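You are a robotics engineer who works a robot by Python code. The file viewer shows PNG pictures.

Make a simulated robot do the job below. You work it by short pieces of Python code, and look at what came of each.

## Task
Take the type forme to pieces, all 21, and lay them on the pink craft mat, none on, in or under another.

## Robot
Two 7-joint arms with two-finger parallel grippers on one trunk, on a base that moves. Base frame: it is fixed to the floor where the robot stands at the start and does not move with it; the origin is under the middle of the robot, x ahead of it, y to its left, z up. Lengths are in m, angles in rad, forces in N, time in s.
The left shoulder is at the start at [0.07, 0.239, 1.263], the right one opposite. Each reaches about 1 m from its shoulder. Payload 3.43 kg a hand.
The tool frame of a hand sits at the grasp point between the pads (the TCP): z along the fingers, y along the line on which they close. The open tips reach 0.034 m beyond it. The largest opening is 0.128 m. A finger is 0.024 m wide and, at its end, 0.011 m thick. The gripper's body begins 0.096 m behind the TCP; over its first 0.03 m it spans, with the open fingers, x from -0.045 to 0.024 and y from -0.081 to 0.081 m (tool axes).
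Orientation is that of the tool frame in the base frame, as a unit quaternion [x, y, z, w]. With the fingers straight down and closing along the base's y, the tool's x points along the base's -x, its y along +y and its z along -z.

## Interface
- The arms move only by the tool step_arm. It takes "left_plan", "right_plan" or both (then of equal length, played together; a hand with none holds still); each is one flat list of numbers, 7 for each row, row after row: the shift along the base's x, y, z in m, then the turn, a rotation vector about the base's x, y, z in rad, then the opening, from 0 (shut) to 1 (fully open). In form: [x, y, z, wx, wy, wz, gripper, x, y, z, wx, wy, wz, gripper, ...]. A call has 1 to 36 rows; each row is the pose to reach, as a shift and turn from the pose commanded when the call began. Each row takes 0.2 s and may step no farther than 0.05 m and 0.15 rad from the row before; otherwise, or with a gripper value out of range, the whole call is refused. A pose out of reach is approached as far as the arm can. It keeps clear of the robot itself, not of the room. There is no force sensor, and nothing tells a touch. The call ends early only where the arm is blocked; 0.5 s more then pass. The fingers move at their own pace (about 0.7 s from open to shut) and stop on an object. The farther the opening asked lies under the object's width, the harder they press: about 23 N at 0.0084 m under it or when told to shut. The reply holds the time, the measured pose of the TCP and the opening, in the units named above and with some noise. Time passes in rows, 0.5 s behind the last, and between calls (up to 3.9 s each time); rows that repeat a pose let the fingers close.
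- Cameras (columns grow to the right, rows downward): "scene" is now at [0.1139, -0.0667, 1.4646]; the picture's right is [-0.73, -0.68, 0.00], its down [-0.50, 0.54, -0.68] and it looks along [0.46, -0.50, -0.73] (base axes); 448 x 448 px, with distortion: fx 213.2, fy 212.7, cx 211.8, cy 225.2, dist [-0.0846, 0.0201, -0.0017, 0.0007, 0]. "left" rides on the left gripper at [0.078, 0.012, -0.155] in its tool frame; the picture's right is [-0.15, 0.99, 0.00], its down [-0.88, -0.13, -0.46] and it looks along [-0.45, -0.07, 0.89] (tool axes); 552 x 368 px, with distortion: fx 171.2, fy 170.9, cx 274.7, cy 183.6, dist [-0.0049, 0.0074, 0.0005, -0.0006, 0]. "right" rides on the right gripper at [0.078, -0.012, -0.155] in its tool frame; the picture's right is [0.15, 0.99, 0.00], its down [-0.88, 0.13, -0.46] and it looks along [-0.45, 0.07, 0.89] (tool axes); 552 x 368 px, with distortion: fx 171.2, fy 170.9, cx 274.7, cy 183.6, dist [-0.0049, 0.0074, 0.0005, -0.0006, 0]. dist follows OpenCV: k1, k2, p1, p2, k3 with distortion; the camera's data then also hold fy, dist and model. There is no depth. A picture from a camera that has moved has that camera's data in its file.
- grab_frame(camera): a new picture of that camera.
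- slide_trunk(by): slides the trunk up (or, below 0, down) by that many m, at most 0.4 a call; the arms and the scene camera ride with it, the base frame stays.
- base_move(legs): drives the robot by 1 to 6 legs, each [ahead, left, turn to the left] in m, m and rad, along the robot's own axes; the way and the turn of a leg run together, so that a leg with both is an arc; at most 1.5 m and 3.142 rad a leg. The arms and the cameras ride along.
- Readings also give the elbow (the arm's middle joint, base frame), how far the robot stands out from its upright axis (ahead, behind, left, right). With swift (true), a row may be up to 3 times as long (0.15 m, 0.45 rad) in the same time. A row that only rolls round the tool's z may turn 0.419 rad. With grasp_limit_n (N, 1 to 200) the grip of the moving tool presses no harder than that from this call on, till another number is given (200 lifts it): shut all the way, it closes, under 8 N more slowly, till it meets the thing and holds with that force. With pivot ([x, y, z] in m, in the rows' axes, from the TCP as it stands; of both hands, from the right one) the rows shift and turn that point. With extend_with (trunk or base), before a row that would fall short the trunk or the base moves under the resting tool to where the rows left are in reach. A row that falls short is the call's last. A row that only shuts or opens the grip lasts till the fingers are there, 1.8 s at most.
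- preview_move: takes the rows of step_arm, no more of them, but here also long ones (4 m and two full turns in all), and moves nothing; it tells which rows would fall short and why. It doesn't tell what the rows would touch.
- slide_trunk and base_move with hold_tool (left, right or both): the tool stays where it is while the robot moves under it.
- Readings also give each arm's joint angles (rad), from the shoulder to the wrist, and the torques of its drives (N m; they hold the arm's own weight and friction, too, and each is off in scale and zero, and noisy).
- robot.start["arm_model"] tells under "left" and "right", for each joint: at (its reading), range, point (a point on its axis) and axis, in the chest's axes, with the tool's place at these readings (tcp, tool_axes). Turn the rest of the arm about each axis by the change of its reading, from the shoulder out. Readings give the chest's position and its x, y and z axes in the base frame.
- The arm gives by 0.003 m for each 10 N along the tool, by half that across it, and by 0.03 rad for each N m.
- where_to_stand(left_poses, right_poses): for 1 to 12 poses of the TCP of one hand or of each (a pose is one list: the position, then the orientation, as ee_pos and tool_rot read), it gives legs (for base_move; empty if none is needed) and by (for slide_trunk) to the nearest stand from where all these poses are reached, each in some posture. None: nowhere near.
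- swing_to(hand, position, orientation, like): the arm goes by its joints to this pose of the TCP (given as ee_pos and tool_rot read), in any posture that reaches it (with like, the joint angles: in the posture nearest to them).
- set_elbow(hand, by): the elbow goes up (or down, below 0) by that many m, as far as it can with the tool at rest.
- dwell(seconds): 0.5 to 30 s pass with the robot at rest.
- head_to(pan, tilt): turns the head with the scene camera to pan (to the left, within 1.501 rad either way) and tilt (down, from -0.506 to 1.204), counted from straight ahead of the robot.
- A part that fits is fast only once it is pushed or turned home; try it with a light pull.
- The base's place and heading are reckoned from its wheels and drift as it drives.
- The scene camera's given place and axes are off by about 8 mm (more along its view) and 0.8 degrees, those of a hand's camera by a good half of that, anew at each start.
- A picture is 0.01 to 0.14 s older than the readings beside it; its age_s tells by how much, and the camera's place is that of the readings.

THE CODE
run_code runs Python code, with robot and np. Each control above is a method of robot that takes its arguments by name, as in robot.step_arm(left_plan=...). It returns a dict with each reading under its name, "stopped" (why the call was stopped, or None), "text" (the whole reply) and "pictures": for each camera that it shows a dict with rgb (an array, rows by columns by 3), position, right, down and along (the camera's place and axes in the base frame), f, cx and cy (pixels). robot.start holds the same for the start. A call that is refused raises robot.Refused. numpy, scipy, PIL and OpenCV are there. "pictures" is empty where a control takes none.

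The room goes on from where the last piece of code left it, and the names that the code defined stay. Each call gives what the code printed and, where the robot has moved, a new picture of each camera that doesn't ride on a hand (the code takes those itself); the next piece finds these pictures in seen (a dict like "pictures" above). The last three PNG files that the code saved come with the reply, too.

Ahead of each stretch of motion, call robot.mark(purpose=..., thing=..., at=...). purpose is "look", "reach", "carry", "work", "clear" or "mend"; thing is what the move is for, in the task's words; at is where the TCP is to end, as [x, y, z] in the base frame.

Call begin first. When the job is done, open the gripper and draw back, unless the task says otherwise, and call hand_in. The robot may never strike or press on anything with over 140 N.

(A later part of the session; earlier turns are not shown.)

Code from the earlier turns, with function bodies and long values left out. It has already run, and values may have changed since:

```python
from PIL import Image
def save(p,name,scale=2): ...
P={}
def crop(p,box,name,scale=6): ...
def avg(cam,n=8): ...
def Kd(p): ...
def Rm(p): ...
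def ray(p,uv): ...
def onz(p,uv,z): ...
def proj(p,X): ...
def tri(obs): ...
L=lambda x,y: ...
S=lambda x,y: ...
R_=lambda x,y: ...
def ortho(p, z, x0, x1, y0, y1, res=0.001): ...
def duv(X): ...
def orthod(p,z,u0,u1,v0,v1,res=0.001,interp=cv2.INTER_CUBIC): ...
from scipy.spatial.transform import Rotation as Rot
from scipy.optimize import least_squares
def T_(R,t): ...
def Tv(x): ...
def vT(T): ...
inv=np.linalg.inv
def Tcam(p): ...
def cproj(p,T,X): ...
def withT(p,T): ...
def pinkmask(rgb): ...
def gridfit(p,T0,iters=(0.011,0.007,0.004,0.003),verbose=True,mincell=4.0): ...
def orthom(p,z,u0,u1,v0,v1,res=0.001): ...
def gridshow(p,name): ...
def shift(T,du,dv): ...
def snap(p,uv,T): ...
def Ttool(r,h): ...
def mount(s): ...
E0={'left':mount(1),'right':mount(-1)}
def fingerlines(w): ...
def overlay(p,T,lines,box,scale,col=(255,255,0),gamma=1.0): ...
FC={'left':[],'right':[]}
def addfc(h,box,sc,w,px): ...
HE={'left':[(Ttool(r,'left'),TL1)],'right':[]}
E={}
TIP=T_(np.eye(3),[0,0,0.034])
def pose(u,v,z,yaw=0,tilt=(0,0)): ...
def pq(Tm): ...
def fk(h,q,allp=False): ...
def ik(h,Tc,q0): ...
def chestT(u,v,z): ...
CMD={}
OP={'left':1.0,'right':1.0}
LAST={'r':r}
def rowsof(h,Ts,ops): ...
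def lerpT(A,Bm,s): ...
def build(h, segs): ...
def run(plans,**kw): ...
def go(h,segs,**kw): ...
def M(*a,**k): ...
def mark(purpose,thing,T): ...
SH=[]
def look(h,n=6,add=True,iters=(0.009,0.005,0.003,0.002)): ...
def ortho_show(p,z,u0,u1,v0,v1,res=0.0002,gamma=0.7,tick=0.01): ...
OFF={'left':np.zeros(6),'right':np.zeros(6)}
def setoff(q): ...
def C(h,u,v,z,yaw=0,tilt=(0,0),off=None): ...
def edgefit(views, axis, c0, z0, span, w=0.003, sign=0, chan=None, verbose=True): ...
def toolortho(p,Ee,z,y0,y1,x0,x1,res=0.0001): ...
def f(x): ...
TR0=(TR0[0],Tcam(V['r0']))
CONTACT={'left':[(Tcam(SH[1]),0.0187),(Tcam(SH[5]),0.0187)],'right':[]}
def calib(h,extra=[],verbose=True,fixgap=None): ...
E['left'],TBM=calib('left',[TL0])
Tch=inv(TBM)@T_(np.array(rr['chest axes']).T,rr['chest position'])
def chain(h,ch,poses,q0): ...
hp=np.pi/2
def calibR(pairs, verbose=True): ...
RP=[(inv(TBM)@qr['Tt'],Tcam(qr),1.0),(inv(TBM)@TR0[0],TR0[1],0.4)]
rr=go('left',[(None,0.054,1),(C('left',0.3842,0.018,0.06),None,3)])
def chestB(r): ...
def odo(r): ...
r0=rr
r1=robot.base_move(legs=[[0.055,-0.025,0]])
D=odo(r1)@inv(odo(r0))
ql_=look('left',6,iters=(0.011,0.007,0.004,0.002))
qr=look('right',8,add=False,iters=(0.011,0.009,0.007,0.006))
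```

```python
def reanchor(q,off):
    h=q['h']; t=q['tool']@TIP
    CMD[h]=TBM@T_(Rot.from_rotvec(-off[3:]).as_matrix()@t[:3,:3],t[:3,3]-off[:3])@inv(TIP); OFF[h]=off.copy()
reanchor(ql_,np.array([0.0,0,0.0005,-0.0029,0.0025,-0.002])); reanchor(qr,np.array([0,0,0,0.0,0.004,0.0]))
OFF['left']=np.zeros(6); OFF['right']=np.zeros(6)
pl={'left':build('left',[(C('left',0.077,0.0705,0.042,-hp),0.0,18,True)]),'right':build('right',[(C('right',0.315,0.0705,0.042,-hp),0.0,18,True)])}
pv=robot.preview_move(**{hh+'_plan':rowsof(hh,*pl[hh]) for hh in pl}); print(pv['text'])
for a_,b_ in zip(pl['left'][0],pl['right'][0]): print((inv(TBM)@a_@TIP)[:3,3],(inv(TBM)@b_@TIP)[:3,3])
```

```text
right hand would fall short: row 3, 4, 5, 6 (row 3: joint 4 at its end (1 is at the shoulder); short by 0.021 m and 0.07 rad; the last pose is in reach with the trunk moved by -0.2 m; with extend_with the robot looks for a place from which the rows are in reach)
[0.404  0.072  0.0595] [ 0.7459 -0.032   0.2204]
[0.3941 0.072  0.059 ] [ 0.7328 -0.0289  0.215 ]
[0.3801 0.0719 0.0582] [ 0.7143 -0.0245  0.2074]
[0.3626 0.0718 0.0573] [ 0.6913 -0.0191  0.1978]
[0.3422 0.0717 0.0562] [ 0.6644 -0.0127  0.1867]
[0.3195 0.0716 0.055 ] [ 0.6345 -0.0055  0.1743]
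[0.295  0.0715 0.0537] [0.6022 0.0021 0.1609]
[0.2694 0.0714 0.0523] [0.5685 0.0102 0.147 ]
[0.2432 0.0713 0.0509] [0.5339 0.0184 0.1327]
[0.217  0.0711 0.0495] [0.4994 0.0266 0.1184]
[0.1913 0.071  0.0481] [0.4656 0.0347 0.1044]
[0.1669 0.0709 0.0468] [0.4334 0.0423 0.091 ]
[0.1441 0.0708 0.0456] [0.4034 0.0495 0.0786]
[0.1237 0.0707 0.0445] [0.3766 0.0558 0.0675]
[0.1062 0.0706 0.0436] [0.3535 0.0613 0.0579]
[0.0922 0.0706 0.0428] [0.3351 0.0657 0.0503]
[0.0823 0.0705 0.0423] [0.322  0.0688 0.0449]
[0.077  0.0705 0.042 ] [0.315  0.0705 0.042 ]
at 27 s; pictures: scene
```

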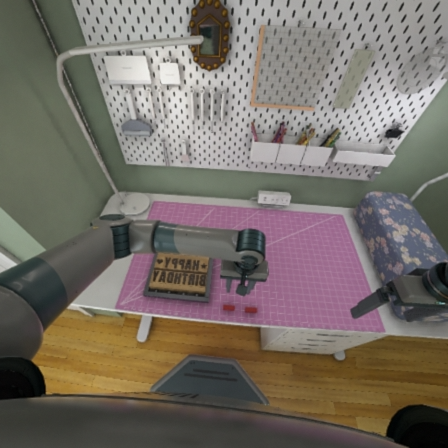

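```python
def bez(h,ctrl,Tend,w,n,A=None,o=None,wspan=(0,1),rspan=(0,1)):
    A=CMD[h] if A is None else A; o=OP[h] if o is None else o
    pts=np.array([(A@TIP)[:3,3]]+[(TBM@np.r_[c,1])[:3] for c in ctrl]+[(Tend@TIP)[:3,3]])
    rv=Rot.from_matrix(Tend[:3,:3]@A[:3,:3].T).as_rotvec(); o2=o if w is None else w/0.128
    tt=np.linspace(0,1,200); cur=[]
    for t in tt:
        p=pts.copy()
        while len(p)>1: p=p[:-1]*(1-t)+p[1:]*t
        cur.append(p[0])
    cur=np.array(cur); L=np.r_[0,np.cumsum(np.linalg.norm(np.diff(cur,axis=0),axis=1))]
    n=max(n,int(np.ceil(1.43*L[-1]/0.046)),int(np.ceil(1.43*np.linalg.norm(rv)/0.14)))
    Ts=[];ops=[]
    for i in range(1,n+1):
        s0=i/n; s=0.85*(3*s0*s0-2*s0**3)+0.15*s0
        pos=np.array([np.interp(s*L[-1],L,cur[:,k]) for k in range(3)])
        Ts.append(T_(Rot.from_rotvec(rv*s).as_matrix()@A[:3,:3],pos)@inv(TIP))
        ops.append(o+(o2-o)*np.clip((s0-wspan[0])/(wspan[1]-wspan[0]),0,1))
    return Ts,ops
pl={'left':bez('left',[(0.12,0.07,0.07)],C('left',0.077,0.0705,0.042,-hp),0.0,17,wspan=(0,0.7)),'right':bez('right',[(0.68,0.12,0.16),(0.36,0.08,0.1)],C('right',0.315,0.0705,0.042,-hp),0.0,17,wspan=(0,0.7))}
pv=robot.preview_move(**{hh+'_plan':rowsof(hh,*pl[hh]) for hh in pl}); print(pv['text'],len(pl['left'][0]),len(pl['right'][0]))
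if 'short' not in pv['text']:
    mark('reach','foot furniture strip',M(0.082,0.0705,0.02,-hp))
    rr=run(pl); print(rr['text'])
    ql_=look('left',6); qr=look('right',8,add=False,iters=(0.009,0.007,0.005,0.004))
    save(ql_,'a.png',2.5); save(qr,'b.png',2.5)
```

```text
every row is in reach 17 17
left t 31.5 rows 17 tip(meas) [0.0774 0.0705 0.0423] err mm [0.4 0.  0.3] w 0.0
right t 31.5 rows 17 tip(meas) [0.3146 0.0708 0.0403] err mm [-0.4  0.3 -1.7] w 0.0
t: 31.5
left_ee_pos: [0.5438, -0.4354, 0.7694]
left_tool_rot: [0.821, 0.571, -0.001, 0.001]
left_width: 0.0
left_joint angles: [1.189, 0.913, -1.895, 2.138, 0.998, -1.197, -0.192]
left_joint torques: [15.67, 4.14, 7.37, 2.86, -0.06, 0.16, 0.17]
left_elbow: [0.5617, -0.1239, 1.1435]
right_ee_pos: [0.4611, -0.658, 0.7674]
right_tool_rot: [0.821, 0.57, 0.004, 0.0]
right_width: 0.0
right_joint angles: [0.791, 0.239, -1.4, 1.892, -2.314, 1.738, -0.058]
right_joint torques: [18.08, -3.49, 6.79, 4.39, 0.04, -0.2, -0.21]
right_elbow: [0.2991, -0.9546, 0.9696]
left joints allow a turn about the tool's z of: [3.142, -3.84]
right joints allow a turn about the tool's z of: [3.316, -3.491]
trunk travel left (down, up): [-0.743, 0.197]
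robot x, y, heading: [0.0567, -0.5365, -0.359]
stands out: [0.487, 0.299, 0.638, 0.372]
chest position: [0.0605, -0.5344, 1.2626]
chest axes: [[0.9361, -0.3517, -0.0035], [0.3517, 0.9361, -0.0012], [0.0037, -0.0001, 1.0]]
head pan, tilt: [0.099, 0.901]
look 10 left n 523 res 0.05 tip [0.0778 0.0699 0.0419] vs cmd mm [ 0.8 -0.6 -0.1] rot [-0.001  -0.0049 -0.0005]
look 11 right n 510 res 0.09 tip [0.3148 0.0695 0.0426] vs cmd mm [-0.2 -1.   0.6] rot [ 0.003  -0.0024 -0.0013]
at 32 s; pictures: scene, a.png, b.png
```

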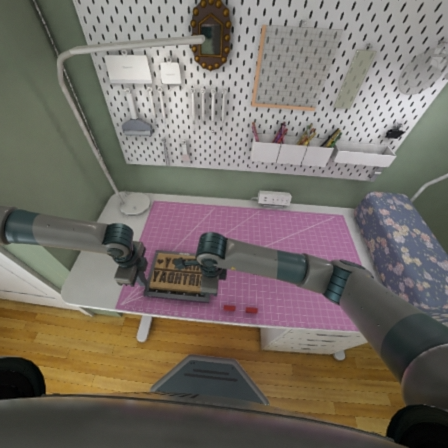

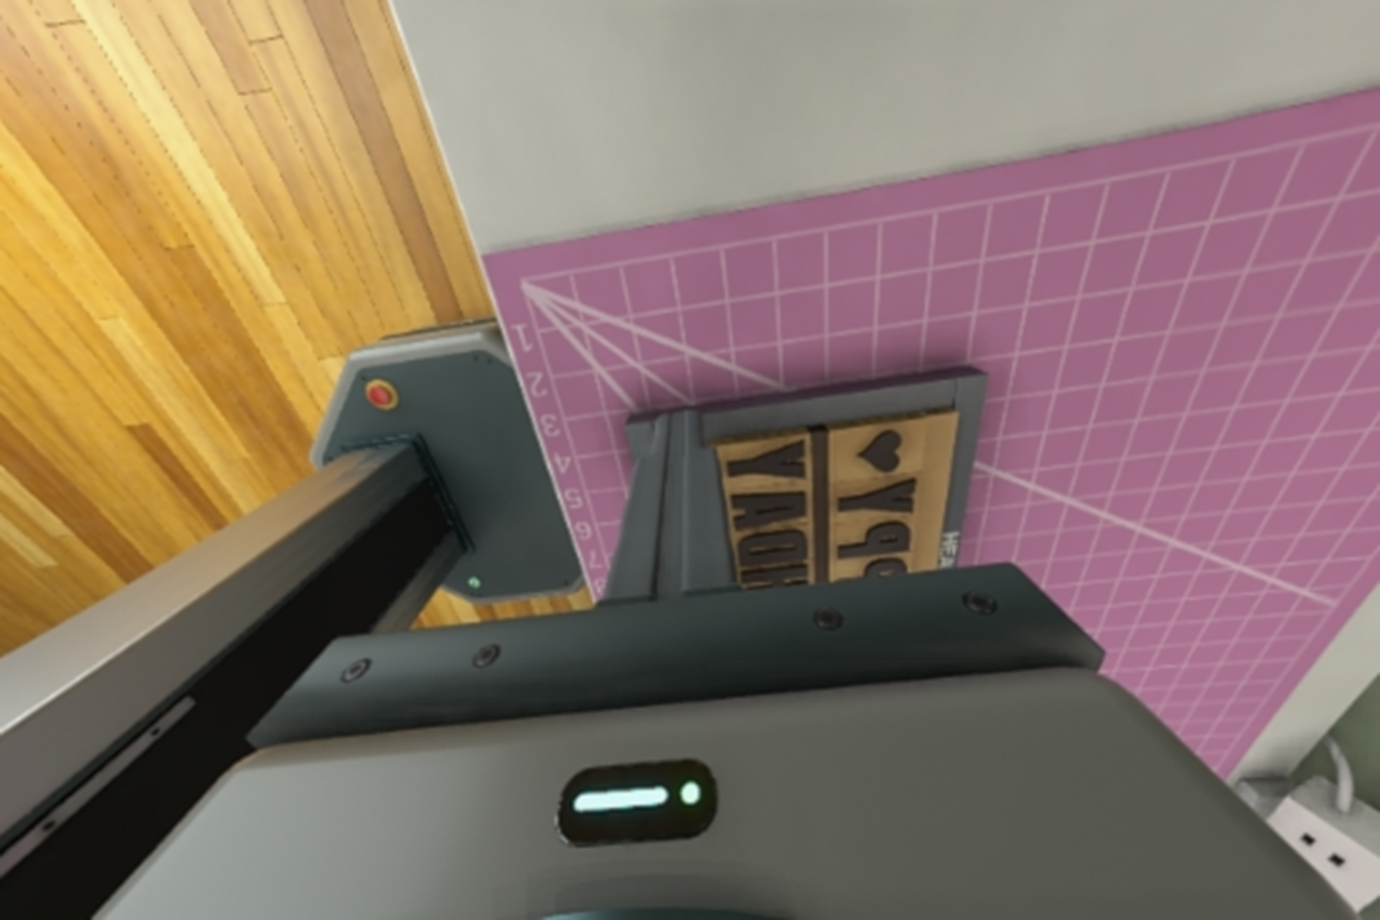

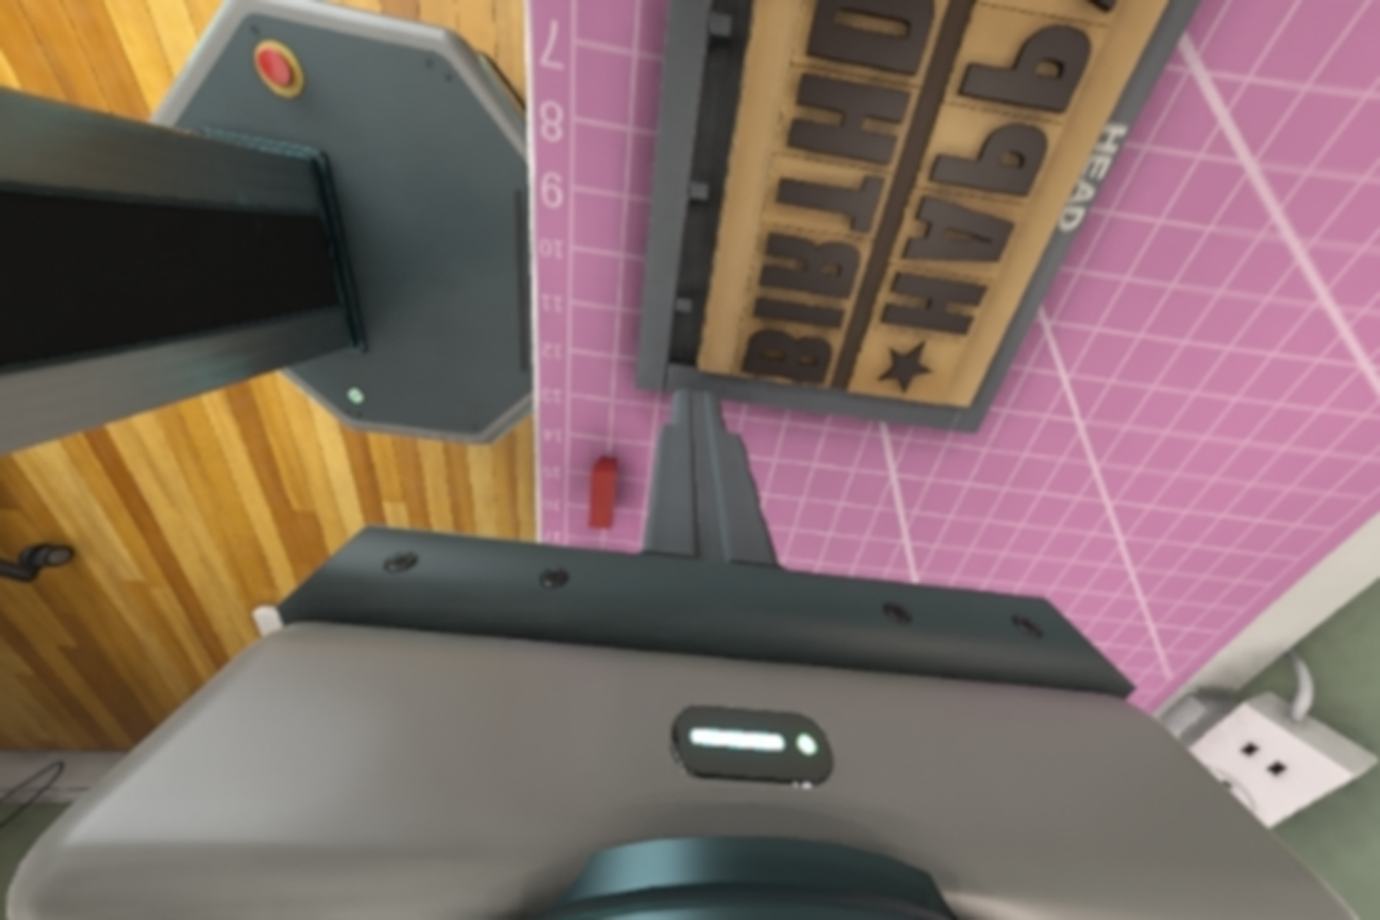

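```python
def setoff(q,rot=True):
    h=q['h']; c=inv(TBM)@q['cmd']; t=q['tool']
    OFF[h][:3]=(t@TIP)[:3,3]-(c@TIP)[:3,3]
    if rot: OFF[h][3:]=Rot.from_matrix(t[:3,:3]@c[:3,:3].T).as_rotvec()
setoff(ql_,False); setoff(qr,False)
def both(segs,**kw):
    # segs: (uL,uR,v,z,w,n,ease)
    return run({hh:build(hh,[(C(hh,s[i],s[2],s[3],-hp),s[4],s[5],s[6]) for s in segs]) for i,hh in enumerate(['left','right'])},**kw)
def look2(n=6):
    a=look('left',n); b=look('right',n+2,add=False,iters=(0.009,0.007,0.005,0.004))
    print(LAST['r']['left_joint torques'],LAST['r']['right_joint torques']); return a,b
rr=both([(0.0785,0.3131,0.0705,0.0197,None,4,True)])
ql_,qr=look2()
crop(ql_,(220,130,400,250),'a.png',7); crop(qr,(220,90,400,210),'b.png',7)
```

```text
left t 32.7 rows 4 tip(meas) [0.0788 0.0714 0.0197] err mm [ 1.1  0.3 -0.2] w 0.0
right t 32.7 rows 4 tip(meas) [0.3138 0.0694 0.0192] err mm [ 0.4 -2.1  0. ] w 0.0
look 12 left n 483 res 0.05 tip [0.0787 0.0708 0.0198] vs cmd mm [ 1.  -0.3 -0.1] rot [-0.0011 -0.0048 -0.0007]
look 13 right n 444 res 0.09 tip [0.3131 0.0697 0.0207] vs cmd mm [-0.2 -1.8  1.6] rot [ 0.002  -0.0027 -0.0011]
[15.56, 4.08, 7.15, 2.54, -0.11, 0.25, 0.2] [17.54, -3.14, 6.13, 3.15, -0.05, -0.52, -0.29]
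at 33 s; pictures: scene, a.png, b.png
```

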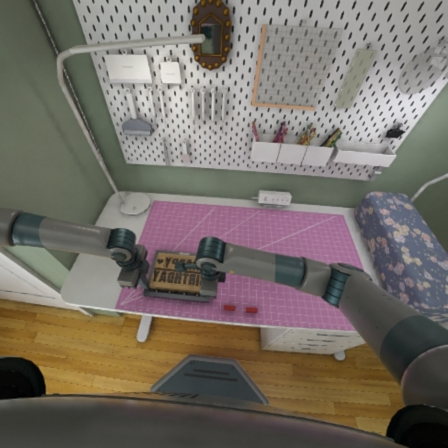

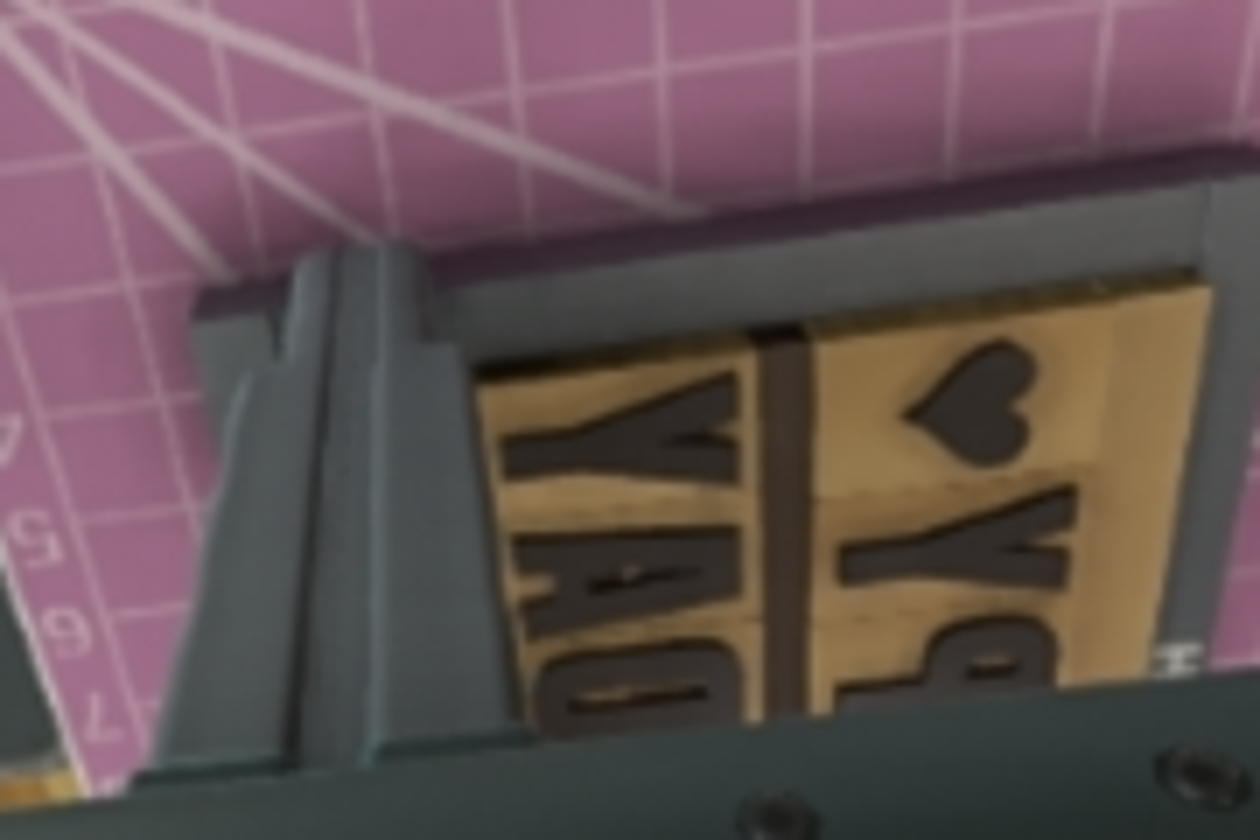

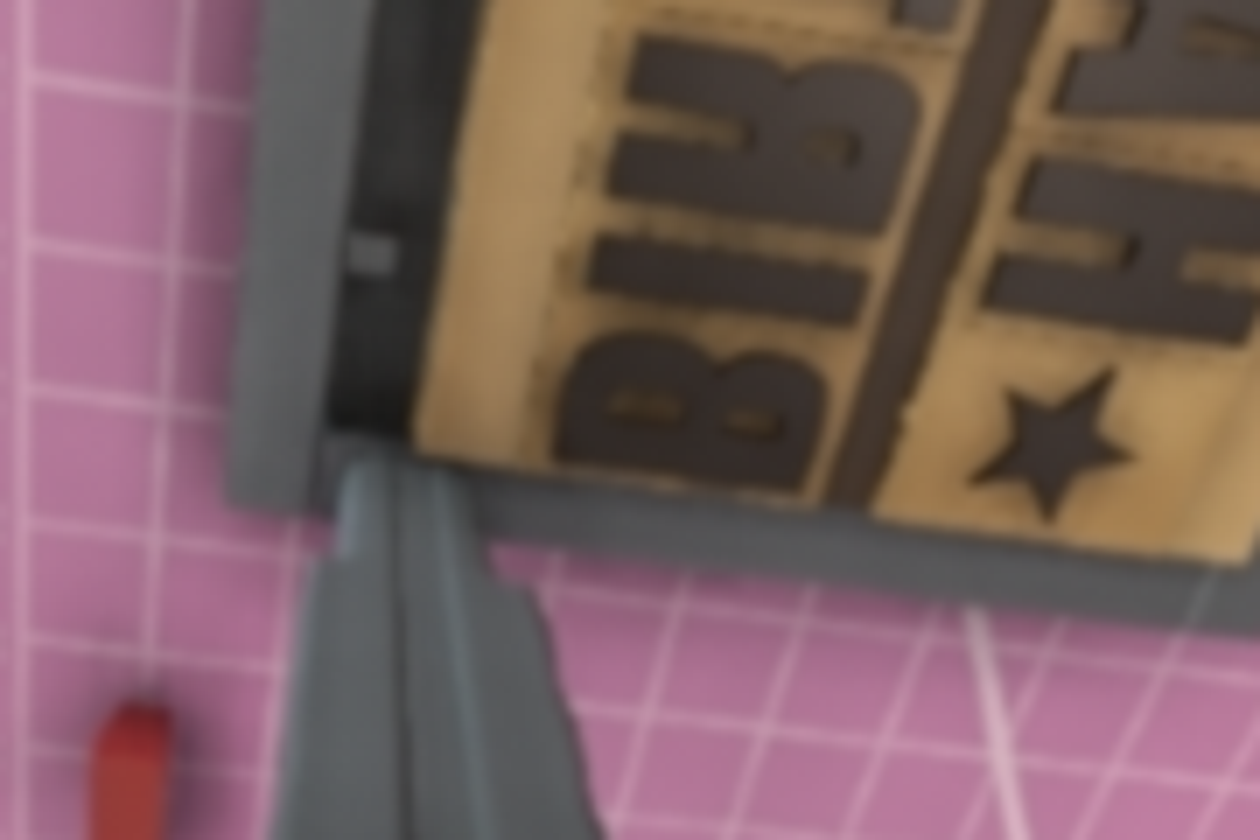

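```python
CONTACT['right']=[(Tcam(qr),0.0189)]
RP+= [(inv(TBM)@k['Tt'],Tcam(k),1.0) for k in (SH[9],SH[11],SH[13])]
E['right']=calibR(RP)
for k in SH:
    k['tool']=Tcam(k)@inv(E[k['h']])
for k in (SH[9],SH[11],SH[13]):
    c=inv(TBM)@k['cmd']; t=k['tool']; print((t@TIP)[:3,3],np.round(((t@TIP)[:3,3]-(c@TIP)[:3,3])*1e3,1),np.round(Rot.from_matrix(t[:3,:3]@c[:3,:3].T).as_rotvec(),4))
Image.fromarray(overlay(ql_,E['left'],fingerlines(0.0),(240,145,320,205),12,gamma=0.6)).save('a.png')
Image.fromarray(overlay(qr,E['right'],fingerlines(0.0),(245,130,325,190),12,gamma=0.6)).save('b.png')
Image.fromarray(ortho_show(qr,0.0264,0.14,0.33,0.03,0.24,0.0002,0.8)).save('c.png')
```

```text
dE [-0.0031  0.0033 -0.0018 -0.0093  0.0011  0.006 ] [ 0.0755 -0.0148 -0.1581] cost 15.1 [[0.34, 0.03], [0.47, -0.2], [-0.47, 0.04], [-0.39, -0.38]]
[-3.5  0.4 -1.5 -2.1  4.9 -0.3]
[-1.9  0.4 -1.   1.6  1.3  2.2]
[-0.2  1.   0.  -1.5 -0.3 -0.7]
[-0.5 -1.3 -1.   1.  -3.9  0.5]
[ 0.3  0.4 -0.2  0.8 -2.6  0.3]
[ 0.7528 -0.0333  0.222 ] [-5.2  1.4  1.5] [-0.002   0.0031  0.0037]
[0.3152 0.0695 0.0412] [ 0.2 -1.  -0.8] [ 0.0036  0.0027 -0.001 ]
[0.3136 0.0698 0.0194] [ 0.2 -1.8  0.2] [ 0.0026  0.0023 -0.0008]
at 33 s; pictures: a.png, b.png, c.png
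```

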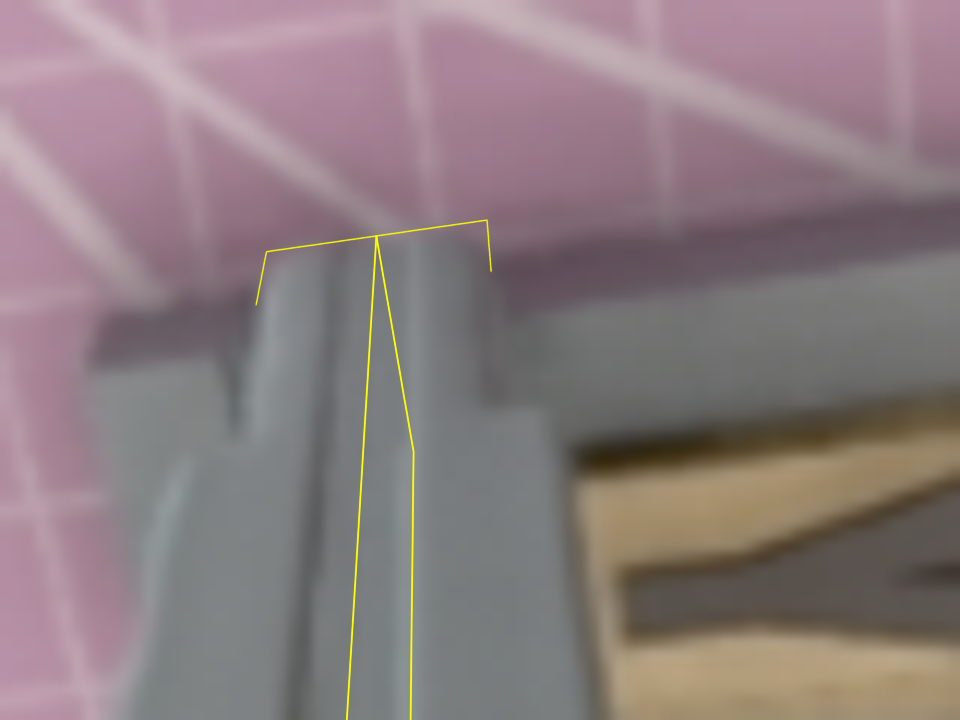

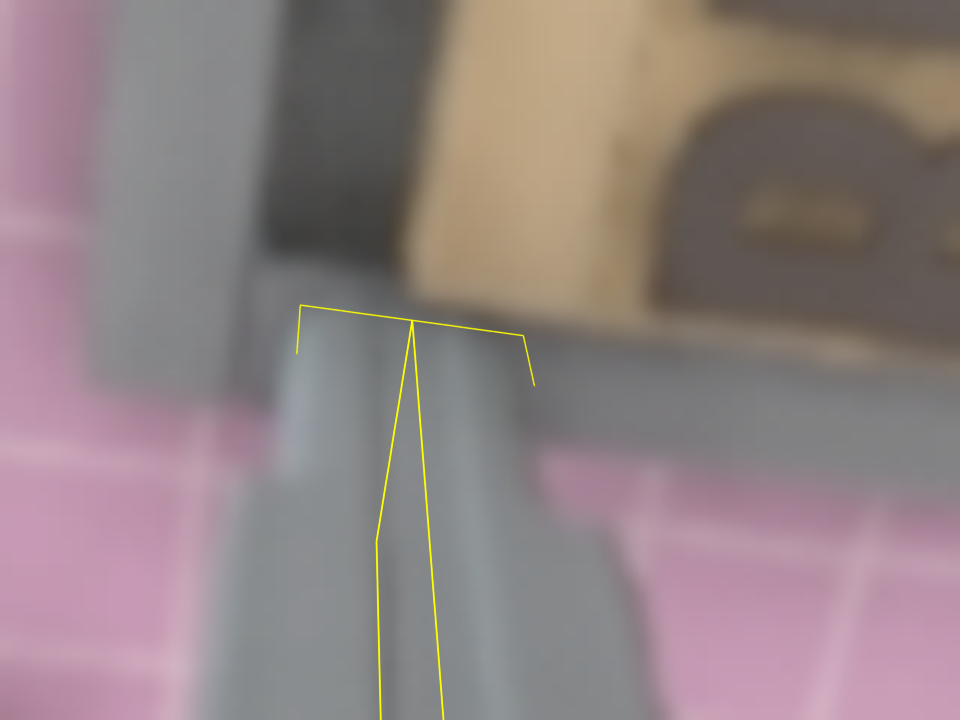

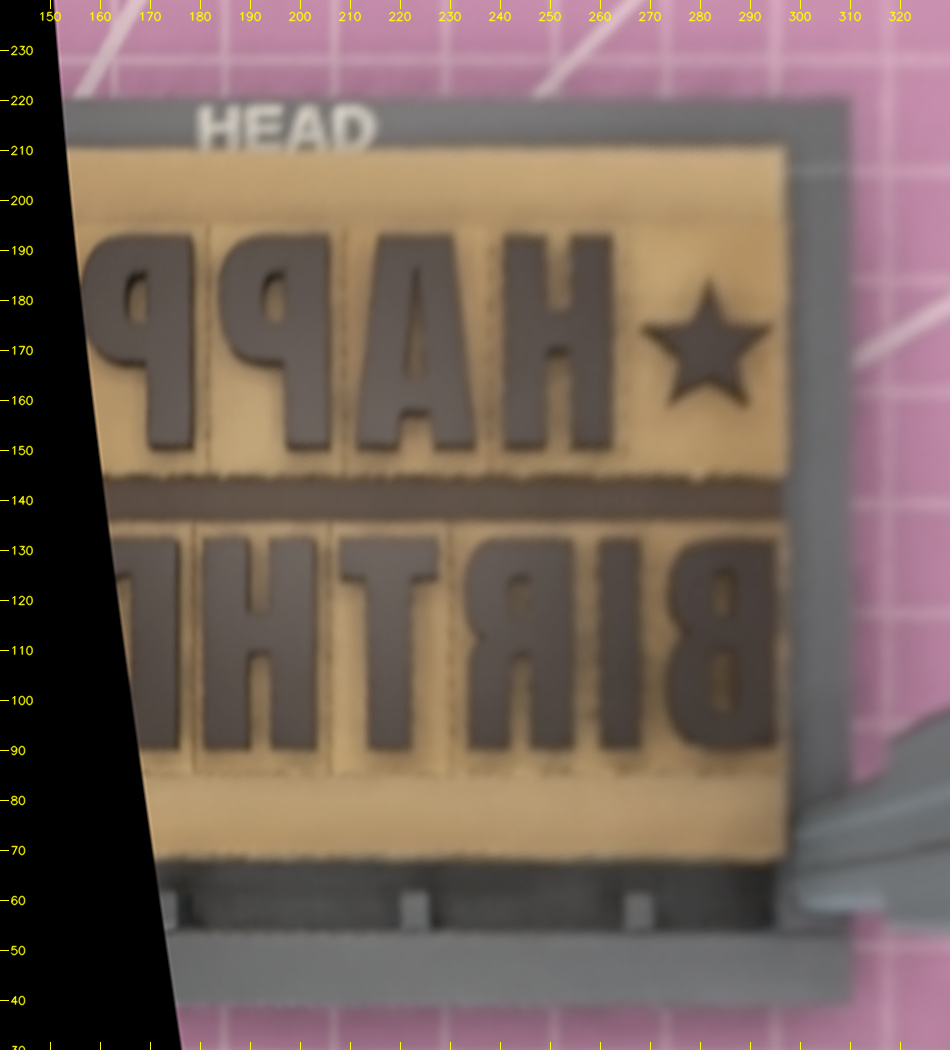

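```python
OFF['left'][:3]=[0.0009,-0.0003,-0.0001]; OFF['right'][:3]=[0.0002,-0.0014,-0.0008]
mark('work','foot furniture strip',M(0.084,0.0717,0.02,-hp))
rr=both([(0.0842,0.3074,0.0717,0.0200,None,3,False)])
ql_,qr=look2()
crop(ql_,(220,130,400,250),'a.png',5); crop(qr,(220,90,400,210),'b.png',5)
```

```text
left t 33.6 rows 3 tip(meas) [0.0823 0.072  0.0192] err mm [-1.  -0.  -0.9] w 0.0
right t 33.6 rows 3 tip(meas) [0.309  0.0721 0.0165] err mm [ 1.8 -1.  -4.3] w 0.0
look 14 left n 477 res 0.06 tip [0.0821 0.0709 0.0195] vs cmd mm [-1.2 -1.1 -0.6] rot [-0.0013 -0.0022  0.0002]
look 15 right n 445 res 0.09 tip [0.3094 0.0721 0.0193] vs cmd mm [ 2.2 -1.  -1.5] rot [ 0.002  -0.0012 -0.0017]
[16.77, 2.16, 8.44, 3.81, 0.15, 1.11, 0.19] [18.23, -6.43, 7.14, 4.31, -0.07, -1.03, -0.24]
at 34 s; pictures: scene, a.png, b.png
```

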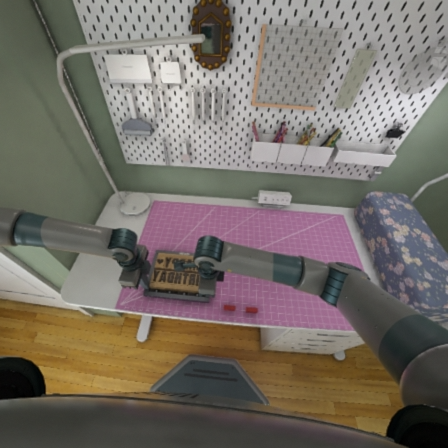

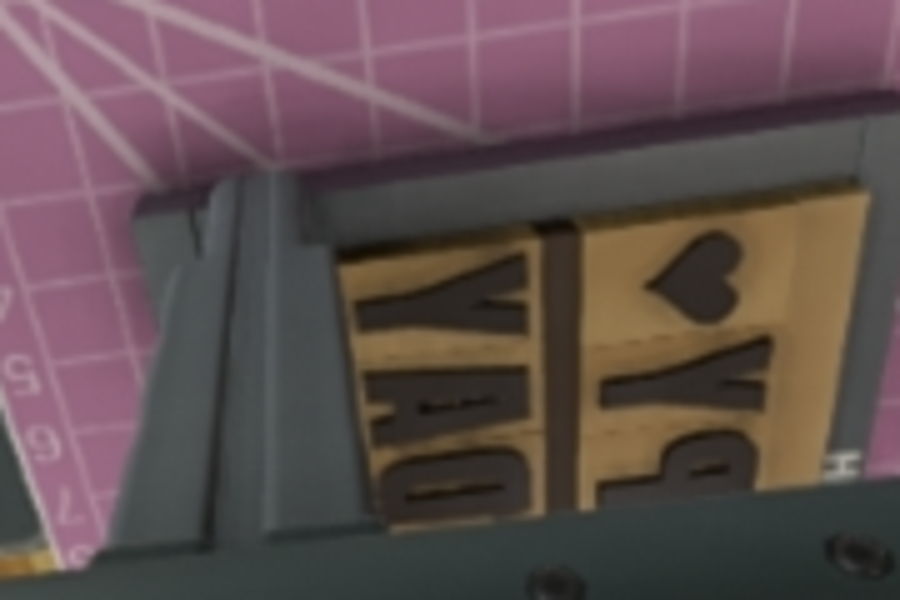

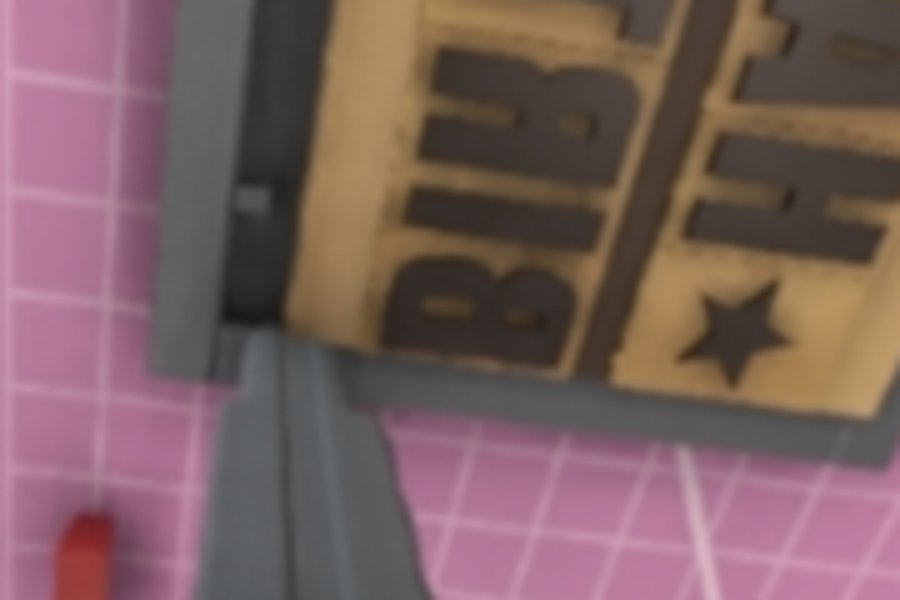

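```python
mark('carry','foot furniture strip',M(0.084,0.325,0.0135,-hp))
rr=both([(0.0852,0.3064,0.0705,0.0205,None,1,False),(0.0852,0.3064,0.069,0.052,None,6,True)])
ql_,qr=look2()
crop(ql_,(200,130,400,250),'a.png',5); crop(qr,(200,0,440,210),'b.png',4.5)
```

```text
left t 35.6 rows 7 tip(meas) [0.0821 0.0691 0.0508] err mm [-2.2 -0.2 -1.3] w 0.0
right t 35.6 rows 7 tip(meas) [0.3098 0.0706 0.05  ] err mm [ 3.6  0.2 -2.8] w 0.0
look 16 left n 543 res 0.05 tip [0.0829 0.0688 0.0509] vs cmd mm [-1.4 -0.5 -1.2] rot [-0.0018  0.004  -0.0006]
look 17 right n 531 res 0.08 tip [0.3101 0.0708 0.0509] vs cmd mm [ 3.9  0.4 -1.9] rot [ 0.004  -0.0083 -0.0028]
[16.38, 1.39, 9.01, 4.34, 0.21, 1.84, 0.18] [18.55, -7.27, 7.75, 5.21, 0.16, -1.95, -0.23]
at 36 s; pictures: scene, a.png, b.png
```

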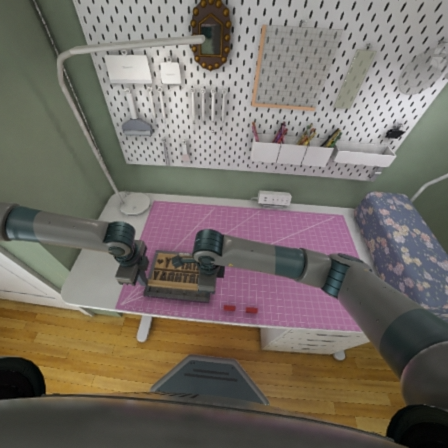

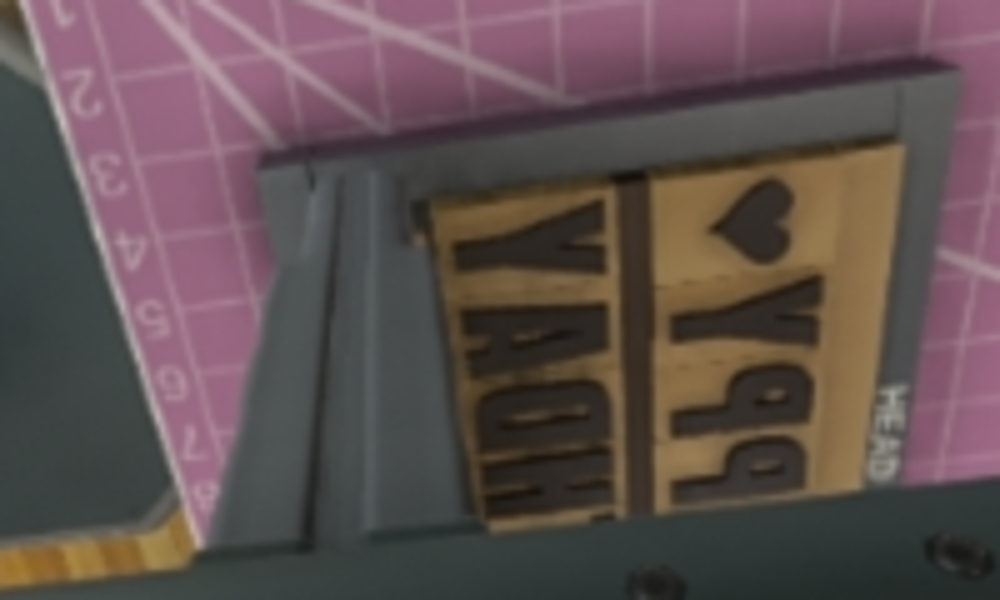

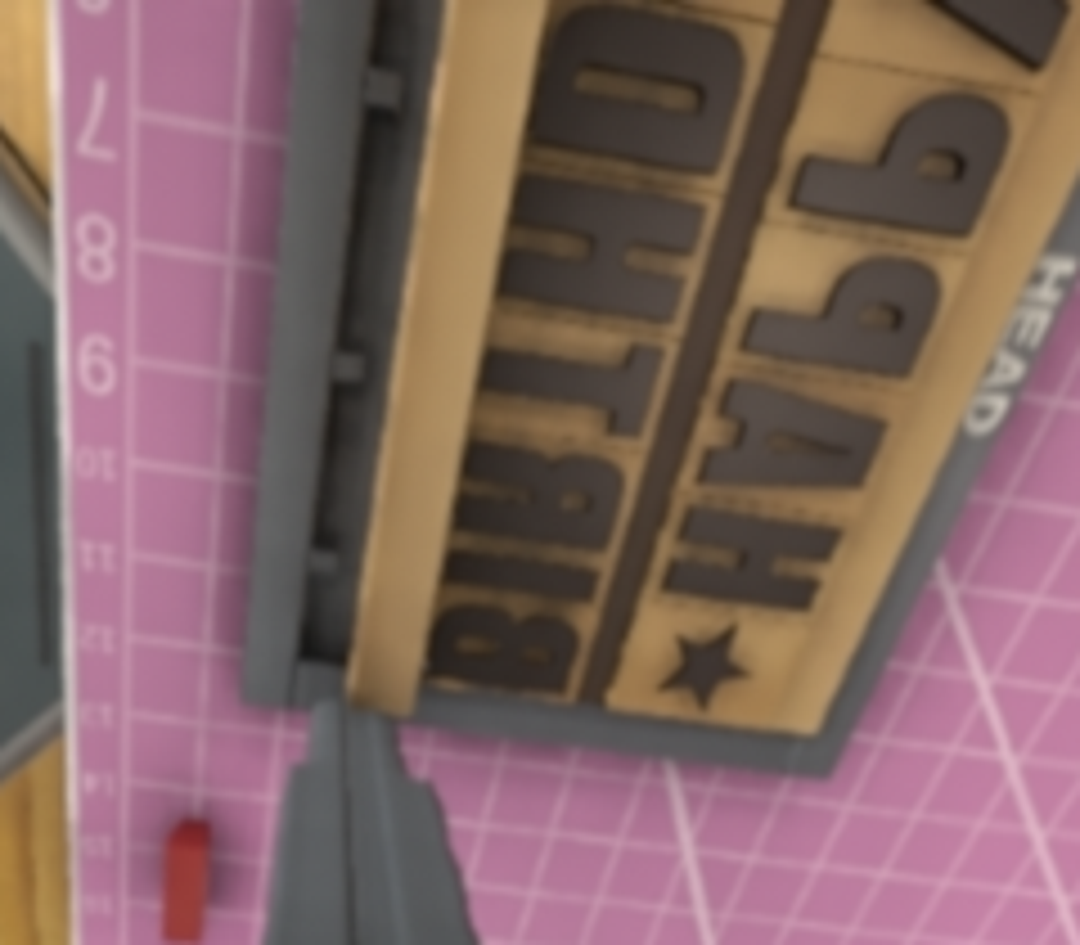

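```python
def plan2(segs): return {hh:build(hh,[(C(hh,s[i],s[2],s[3],-hp),s[4],s[5],s[6]) for s in segs]) for i,hh in enumerate(['left','right'])}
def bez2(ctrl,end,n,w=None):
    return {hh:bez(hh,[(c[i],c[2],c[3]) for c in ctrl],C(hh,end[i],end[2],end[3],-hp),w,n) for i,hh in enumerate(['left','right'])}
def cat(a,b): return {hh:(a[hh][0]+b[hh][0],a[hh][1]+b[hh][1]) for hh in a}
uL,uR=0.0855,0.3061
pl=bez2([(uL,uR,0.30,0.058),(uL,uR,0.325,0.058)],(uL,uR,0.325,0.0152),14)
pv=robot.preview_move(**{hh+'_plan':rowsof(hh,*pl[hh]) for hh in pl}); print(pv['text'])
for a_ in pl['left'][0]: print((inv(TBM)@a_@TIP)[:3,3])
if 'short' not in pv['text']:
    rr=run(pl); ql_,qr=look2()
    crop(ql_,(200,130,400,250),'a.png',5); crop(qr,(120,0,440,210),'b.png',4)
```

```text
every row is in reach
[0.0843 0.0757 0.0523]
[0.0844 0.0883 0.0526]
[0.0845 0.1061 0.053 ]
[0.0846 0.128  0.0536]
[0.0847 0.1529 0.0541]
[0.0849 0.18   0.0546]
[0.085  0.2081 0.0548]
[0.0851 0.2362 0.0547]
[0.0852 0.2632 0.0538]
[0.0852 0.288  0.0513]
[0.0852 0.3091 0.0456]
[0.085  0.322  0.0339]
[0.0847 0.325  0.0217]
[0.0846 0.3253 0.0153]
left t 38.9 rows 14 tip(meas) [0.0824 0.3255 0.0157] err mm [-2.2  0.2  0.4] w 0.0
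right t 38.9 rows 14 tip(meas) [0.3095 0.3265 0.0134] err mm [ 3.6  0.1 -2.6] w 0.0
look 18 left n 399 res 0.06 tip [0.0825 0.3244 0.0142] vs cmd mm [-2.1 -0.9 -1.1] rot [-0.0004  0.0057  0.0014]
look 19 right n 502 res 0.11 tip [0.3098 0.326  0.0146] vs cmd mm [ 3.9 -0.4 -1.4] rot [ 0.0051 -0.0054 -0.0014]
[24.36, -1.65, 9.52, 1.84, 0.73, 1.22, 0.15] [25.59, -9.03, 6.38, 4.75, 0.79, -1.35, -0.21]
at 39 s; pictures: scene, a.png, b.png
```

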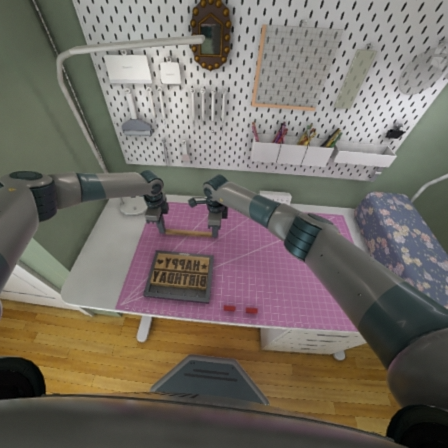

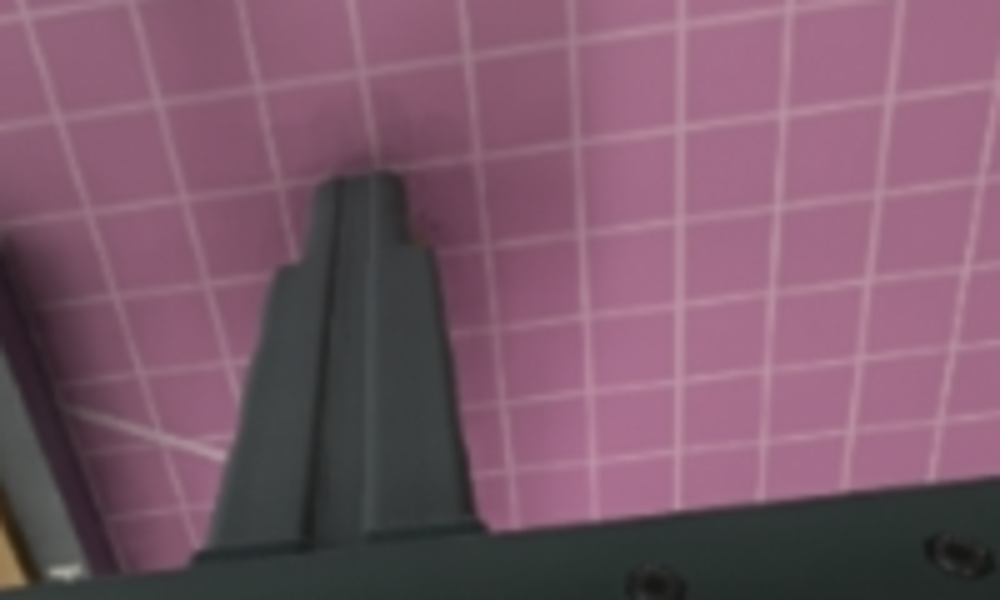

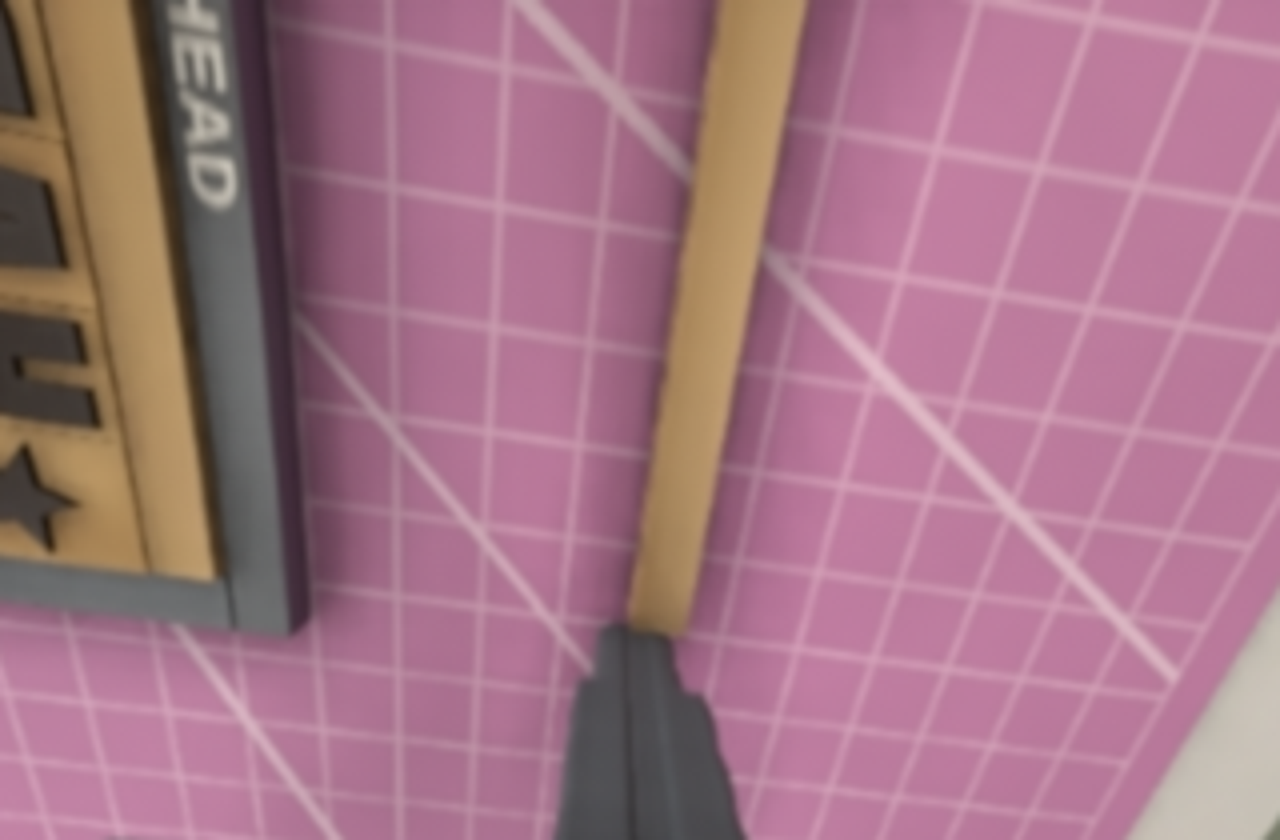

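```python
oL,oR=0.0782,0.3134
mark('clear','foot furniture strip',M(oL,0.325,0.014,-hp))
rr=both([(uL,uR,0.325,0.0138,None,1,False),(oL-0.001,oR+0.001,0.325,0.0136,None,2,False)])
mark('reach','head furniture strip',M(0.082,0.209,0.02,-hp))
rr=run(bez2([(oL-0.001,oR+0.001,0.31,0.04),(oL,oR,0.209,0.046)],(oL,oR,0.209,0.0202),8))
ql_,qr=look2()
crop(ql_,(120,110,480,270),'a.png',4); crop(qr,(60,0,552,210),'b.png',3)
```

```text
left t 39.8 rows 3 tip(meas) [0.0762 0.3247 0.0138] err mm [-0.1 -0.6  0.1] w 0.0
right t 39.8 rows 3 tip(meas) [0.3135 0.3267 0.0134] err mm [-0.7  0.3 -1. ] w 0.0
left t 42.0 rows 8 tip(meas) [0.0769 0.209  0.0194] err mm [-0.4 -0.3 -0.9] w 0.0
right t 42.0 rows 8 tip(meas) [0.3121 0.2097 0.0206] err mm [-1.1 -0.7 -0.4] w 0.0
look 20 left n 457 res 0.06 tip [0.0781 0.2092 0.0191] vs cmd mm [ 0.8 -0.1 -1.2] rot [ 0.0019 -0.0002  0.0004]
look 21 right n 463 res 0.11 tip [0.3133 0.2096 0.0201] vs cmd mm [ 0.1 -0.8 -0.9] rot [0.005  0.0037 0.0001]
[20.33, 2.95, 8.79, 0.88, 0.02, 0.11, 0.12] [22.0, -4.61, 7.6, 3.24, 0.14, -0.23, -0.28]
at 42 s; pictures: scene, a.png, b.png
```

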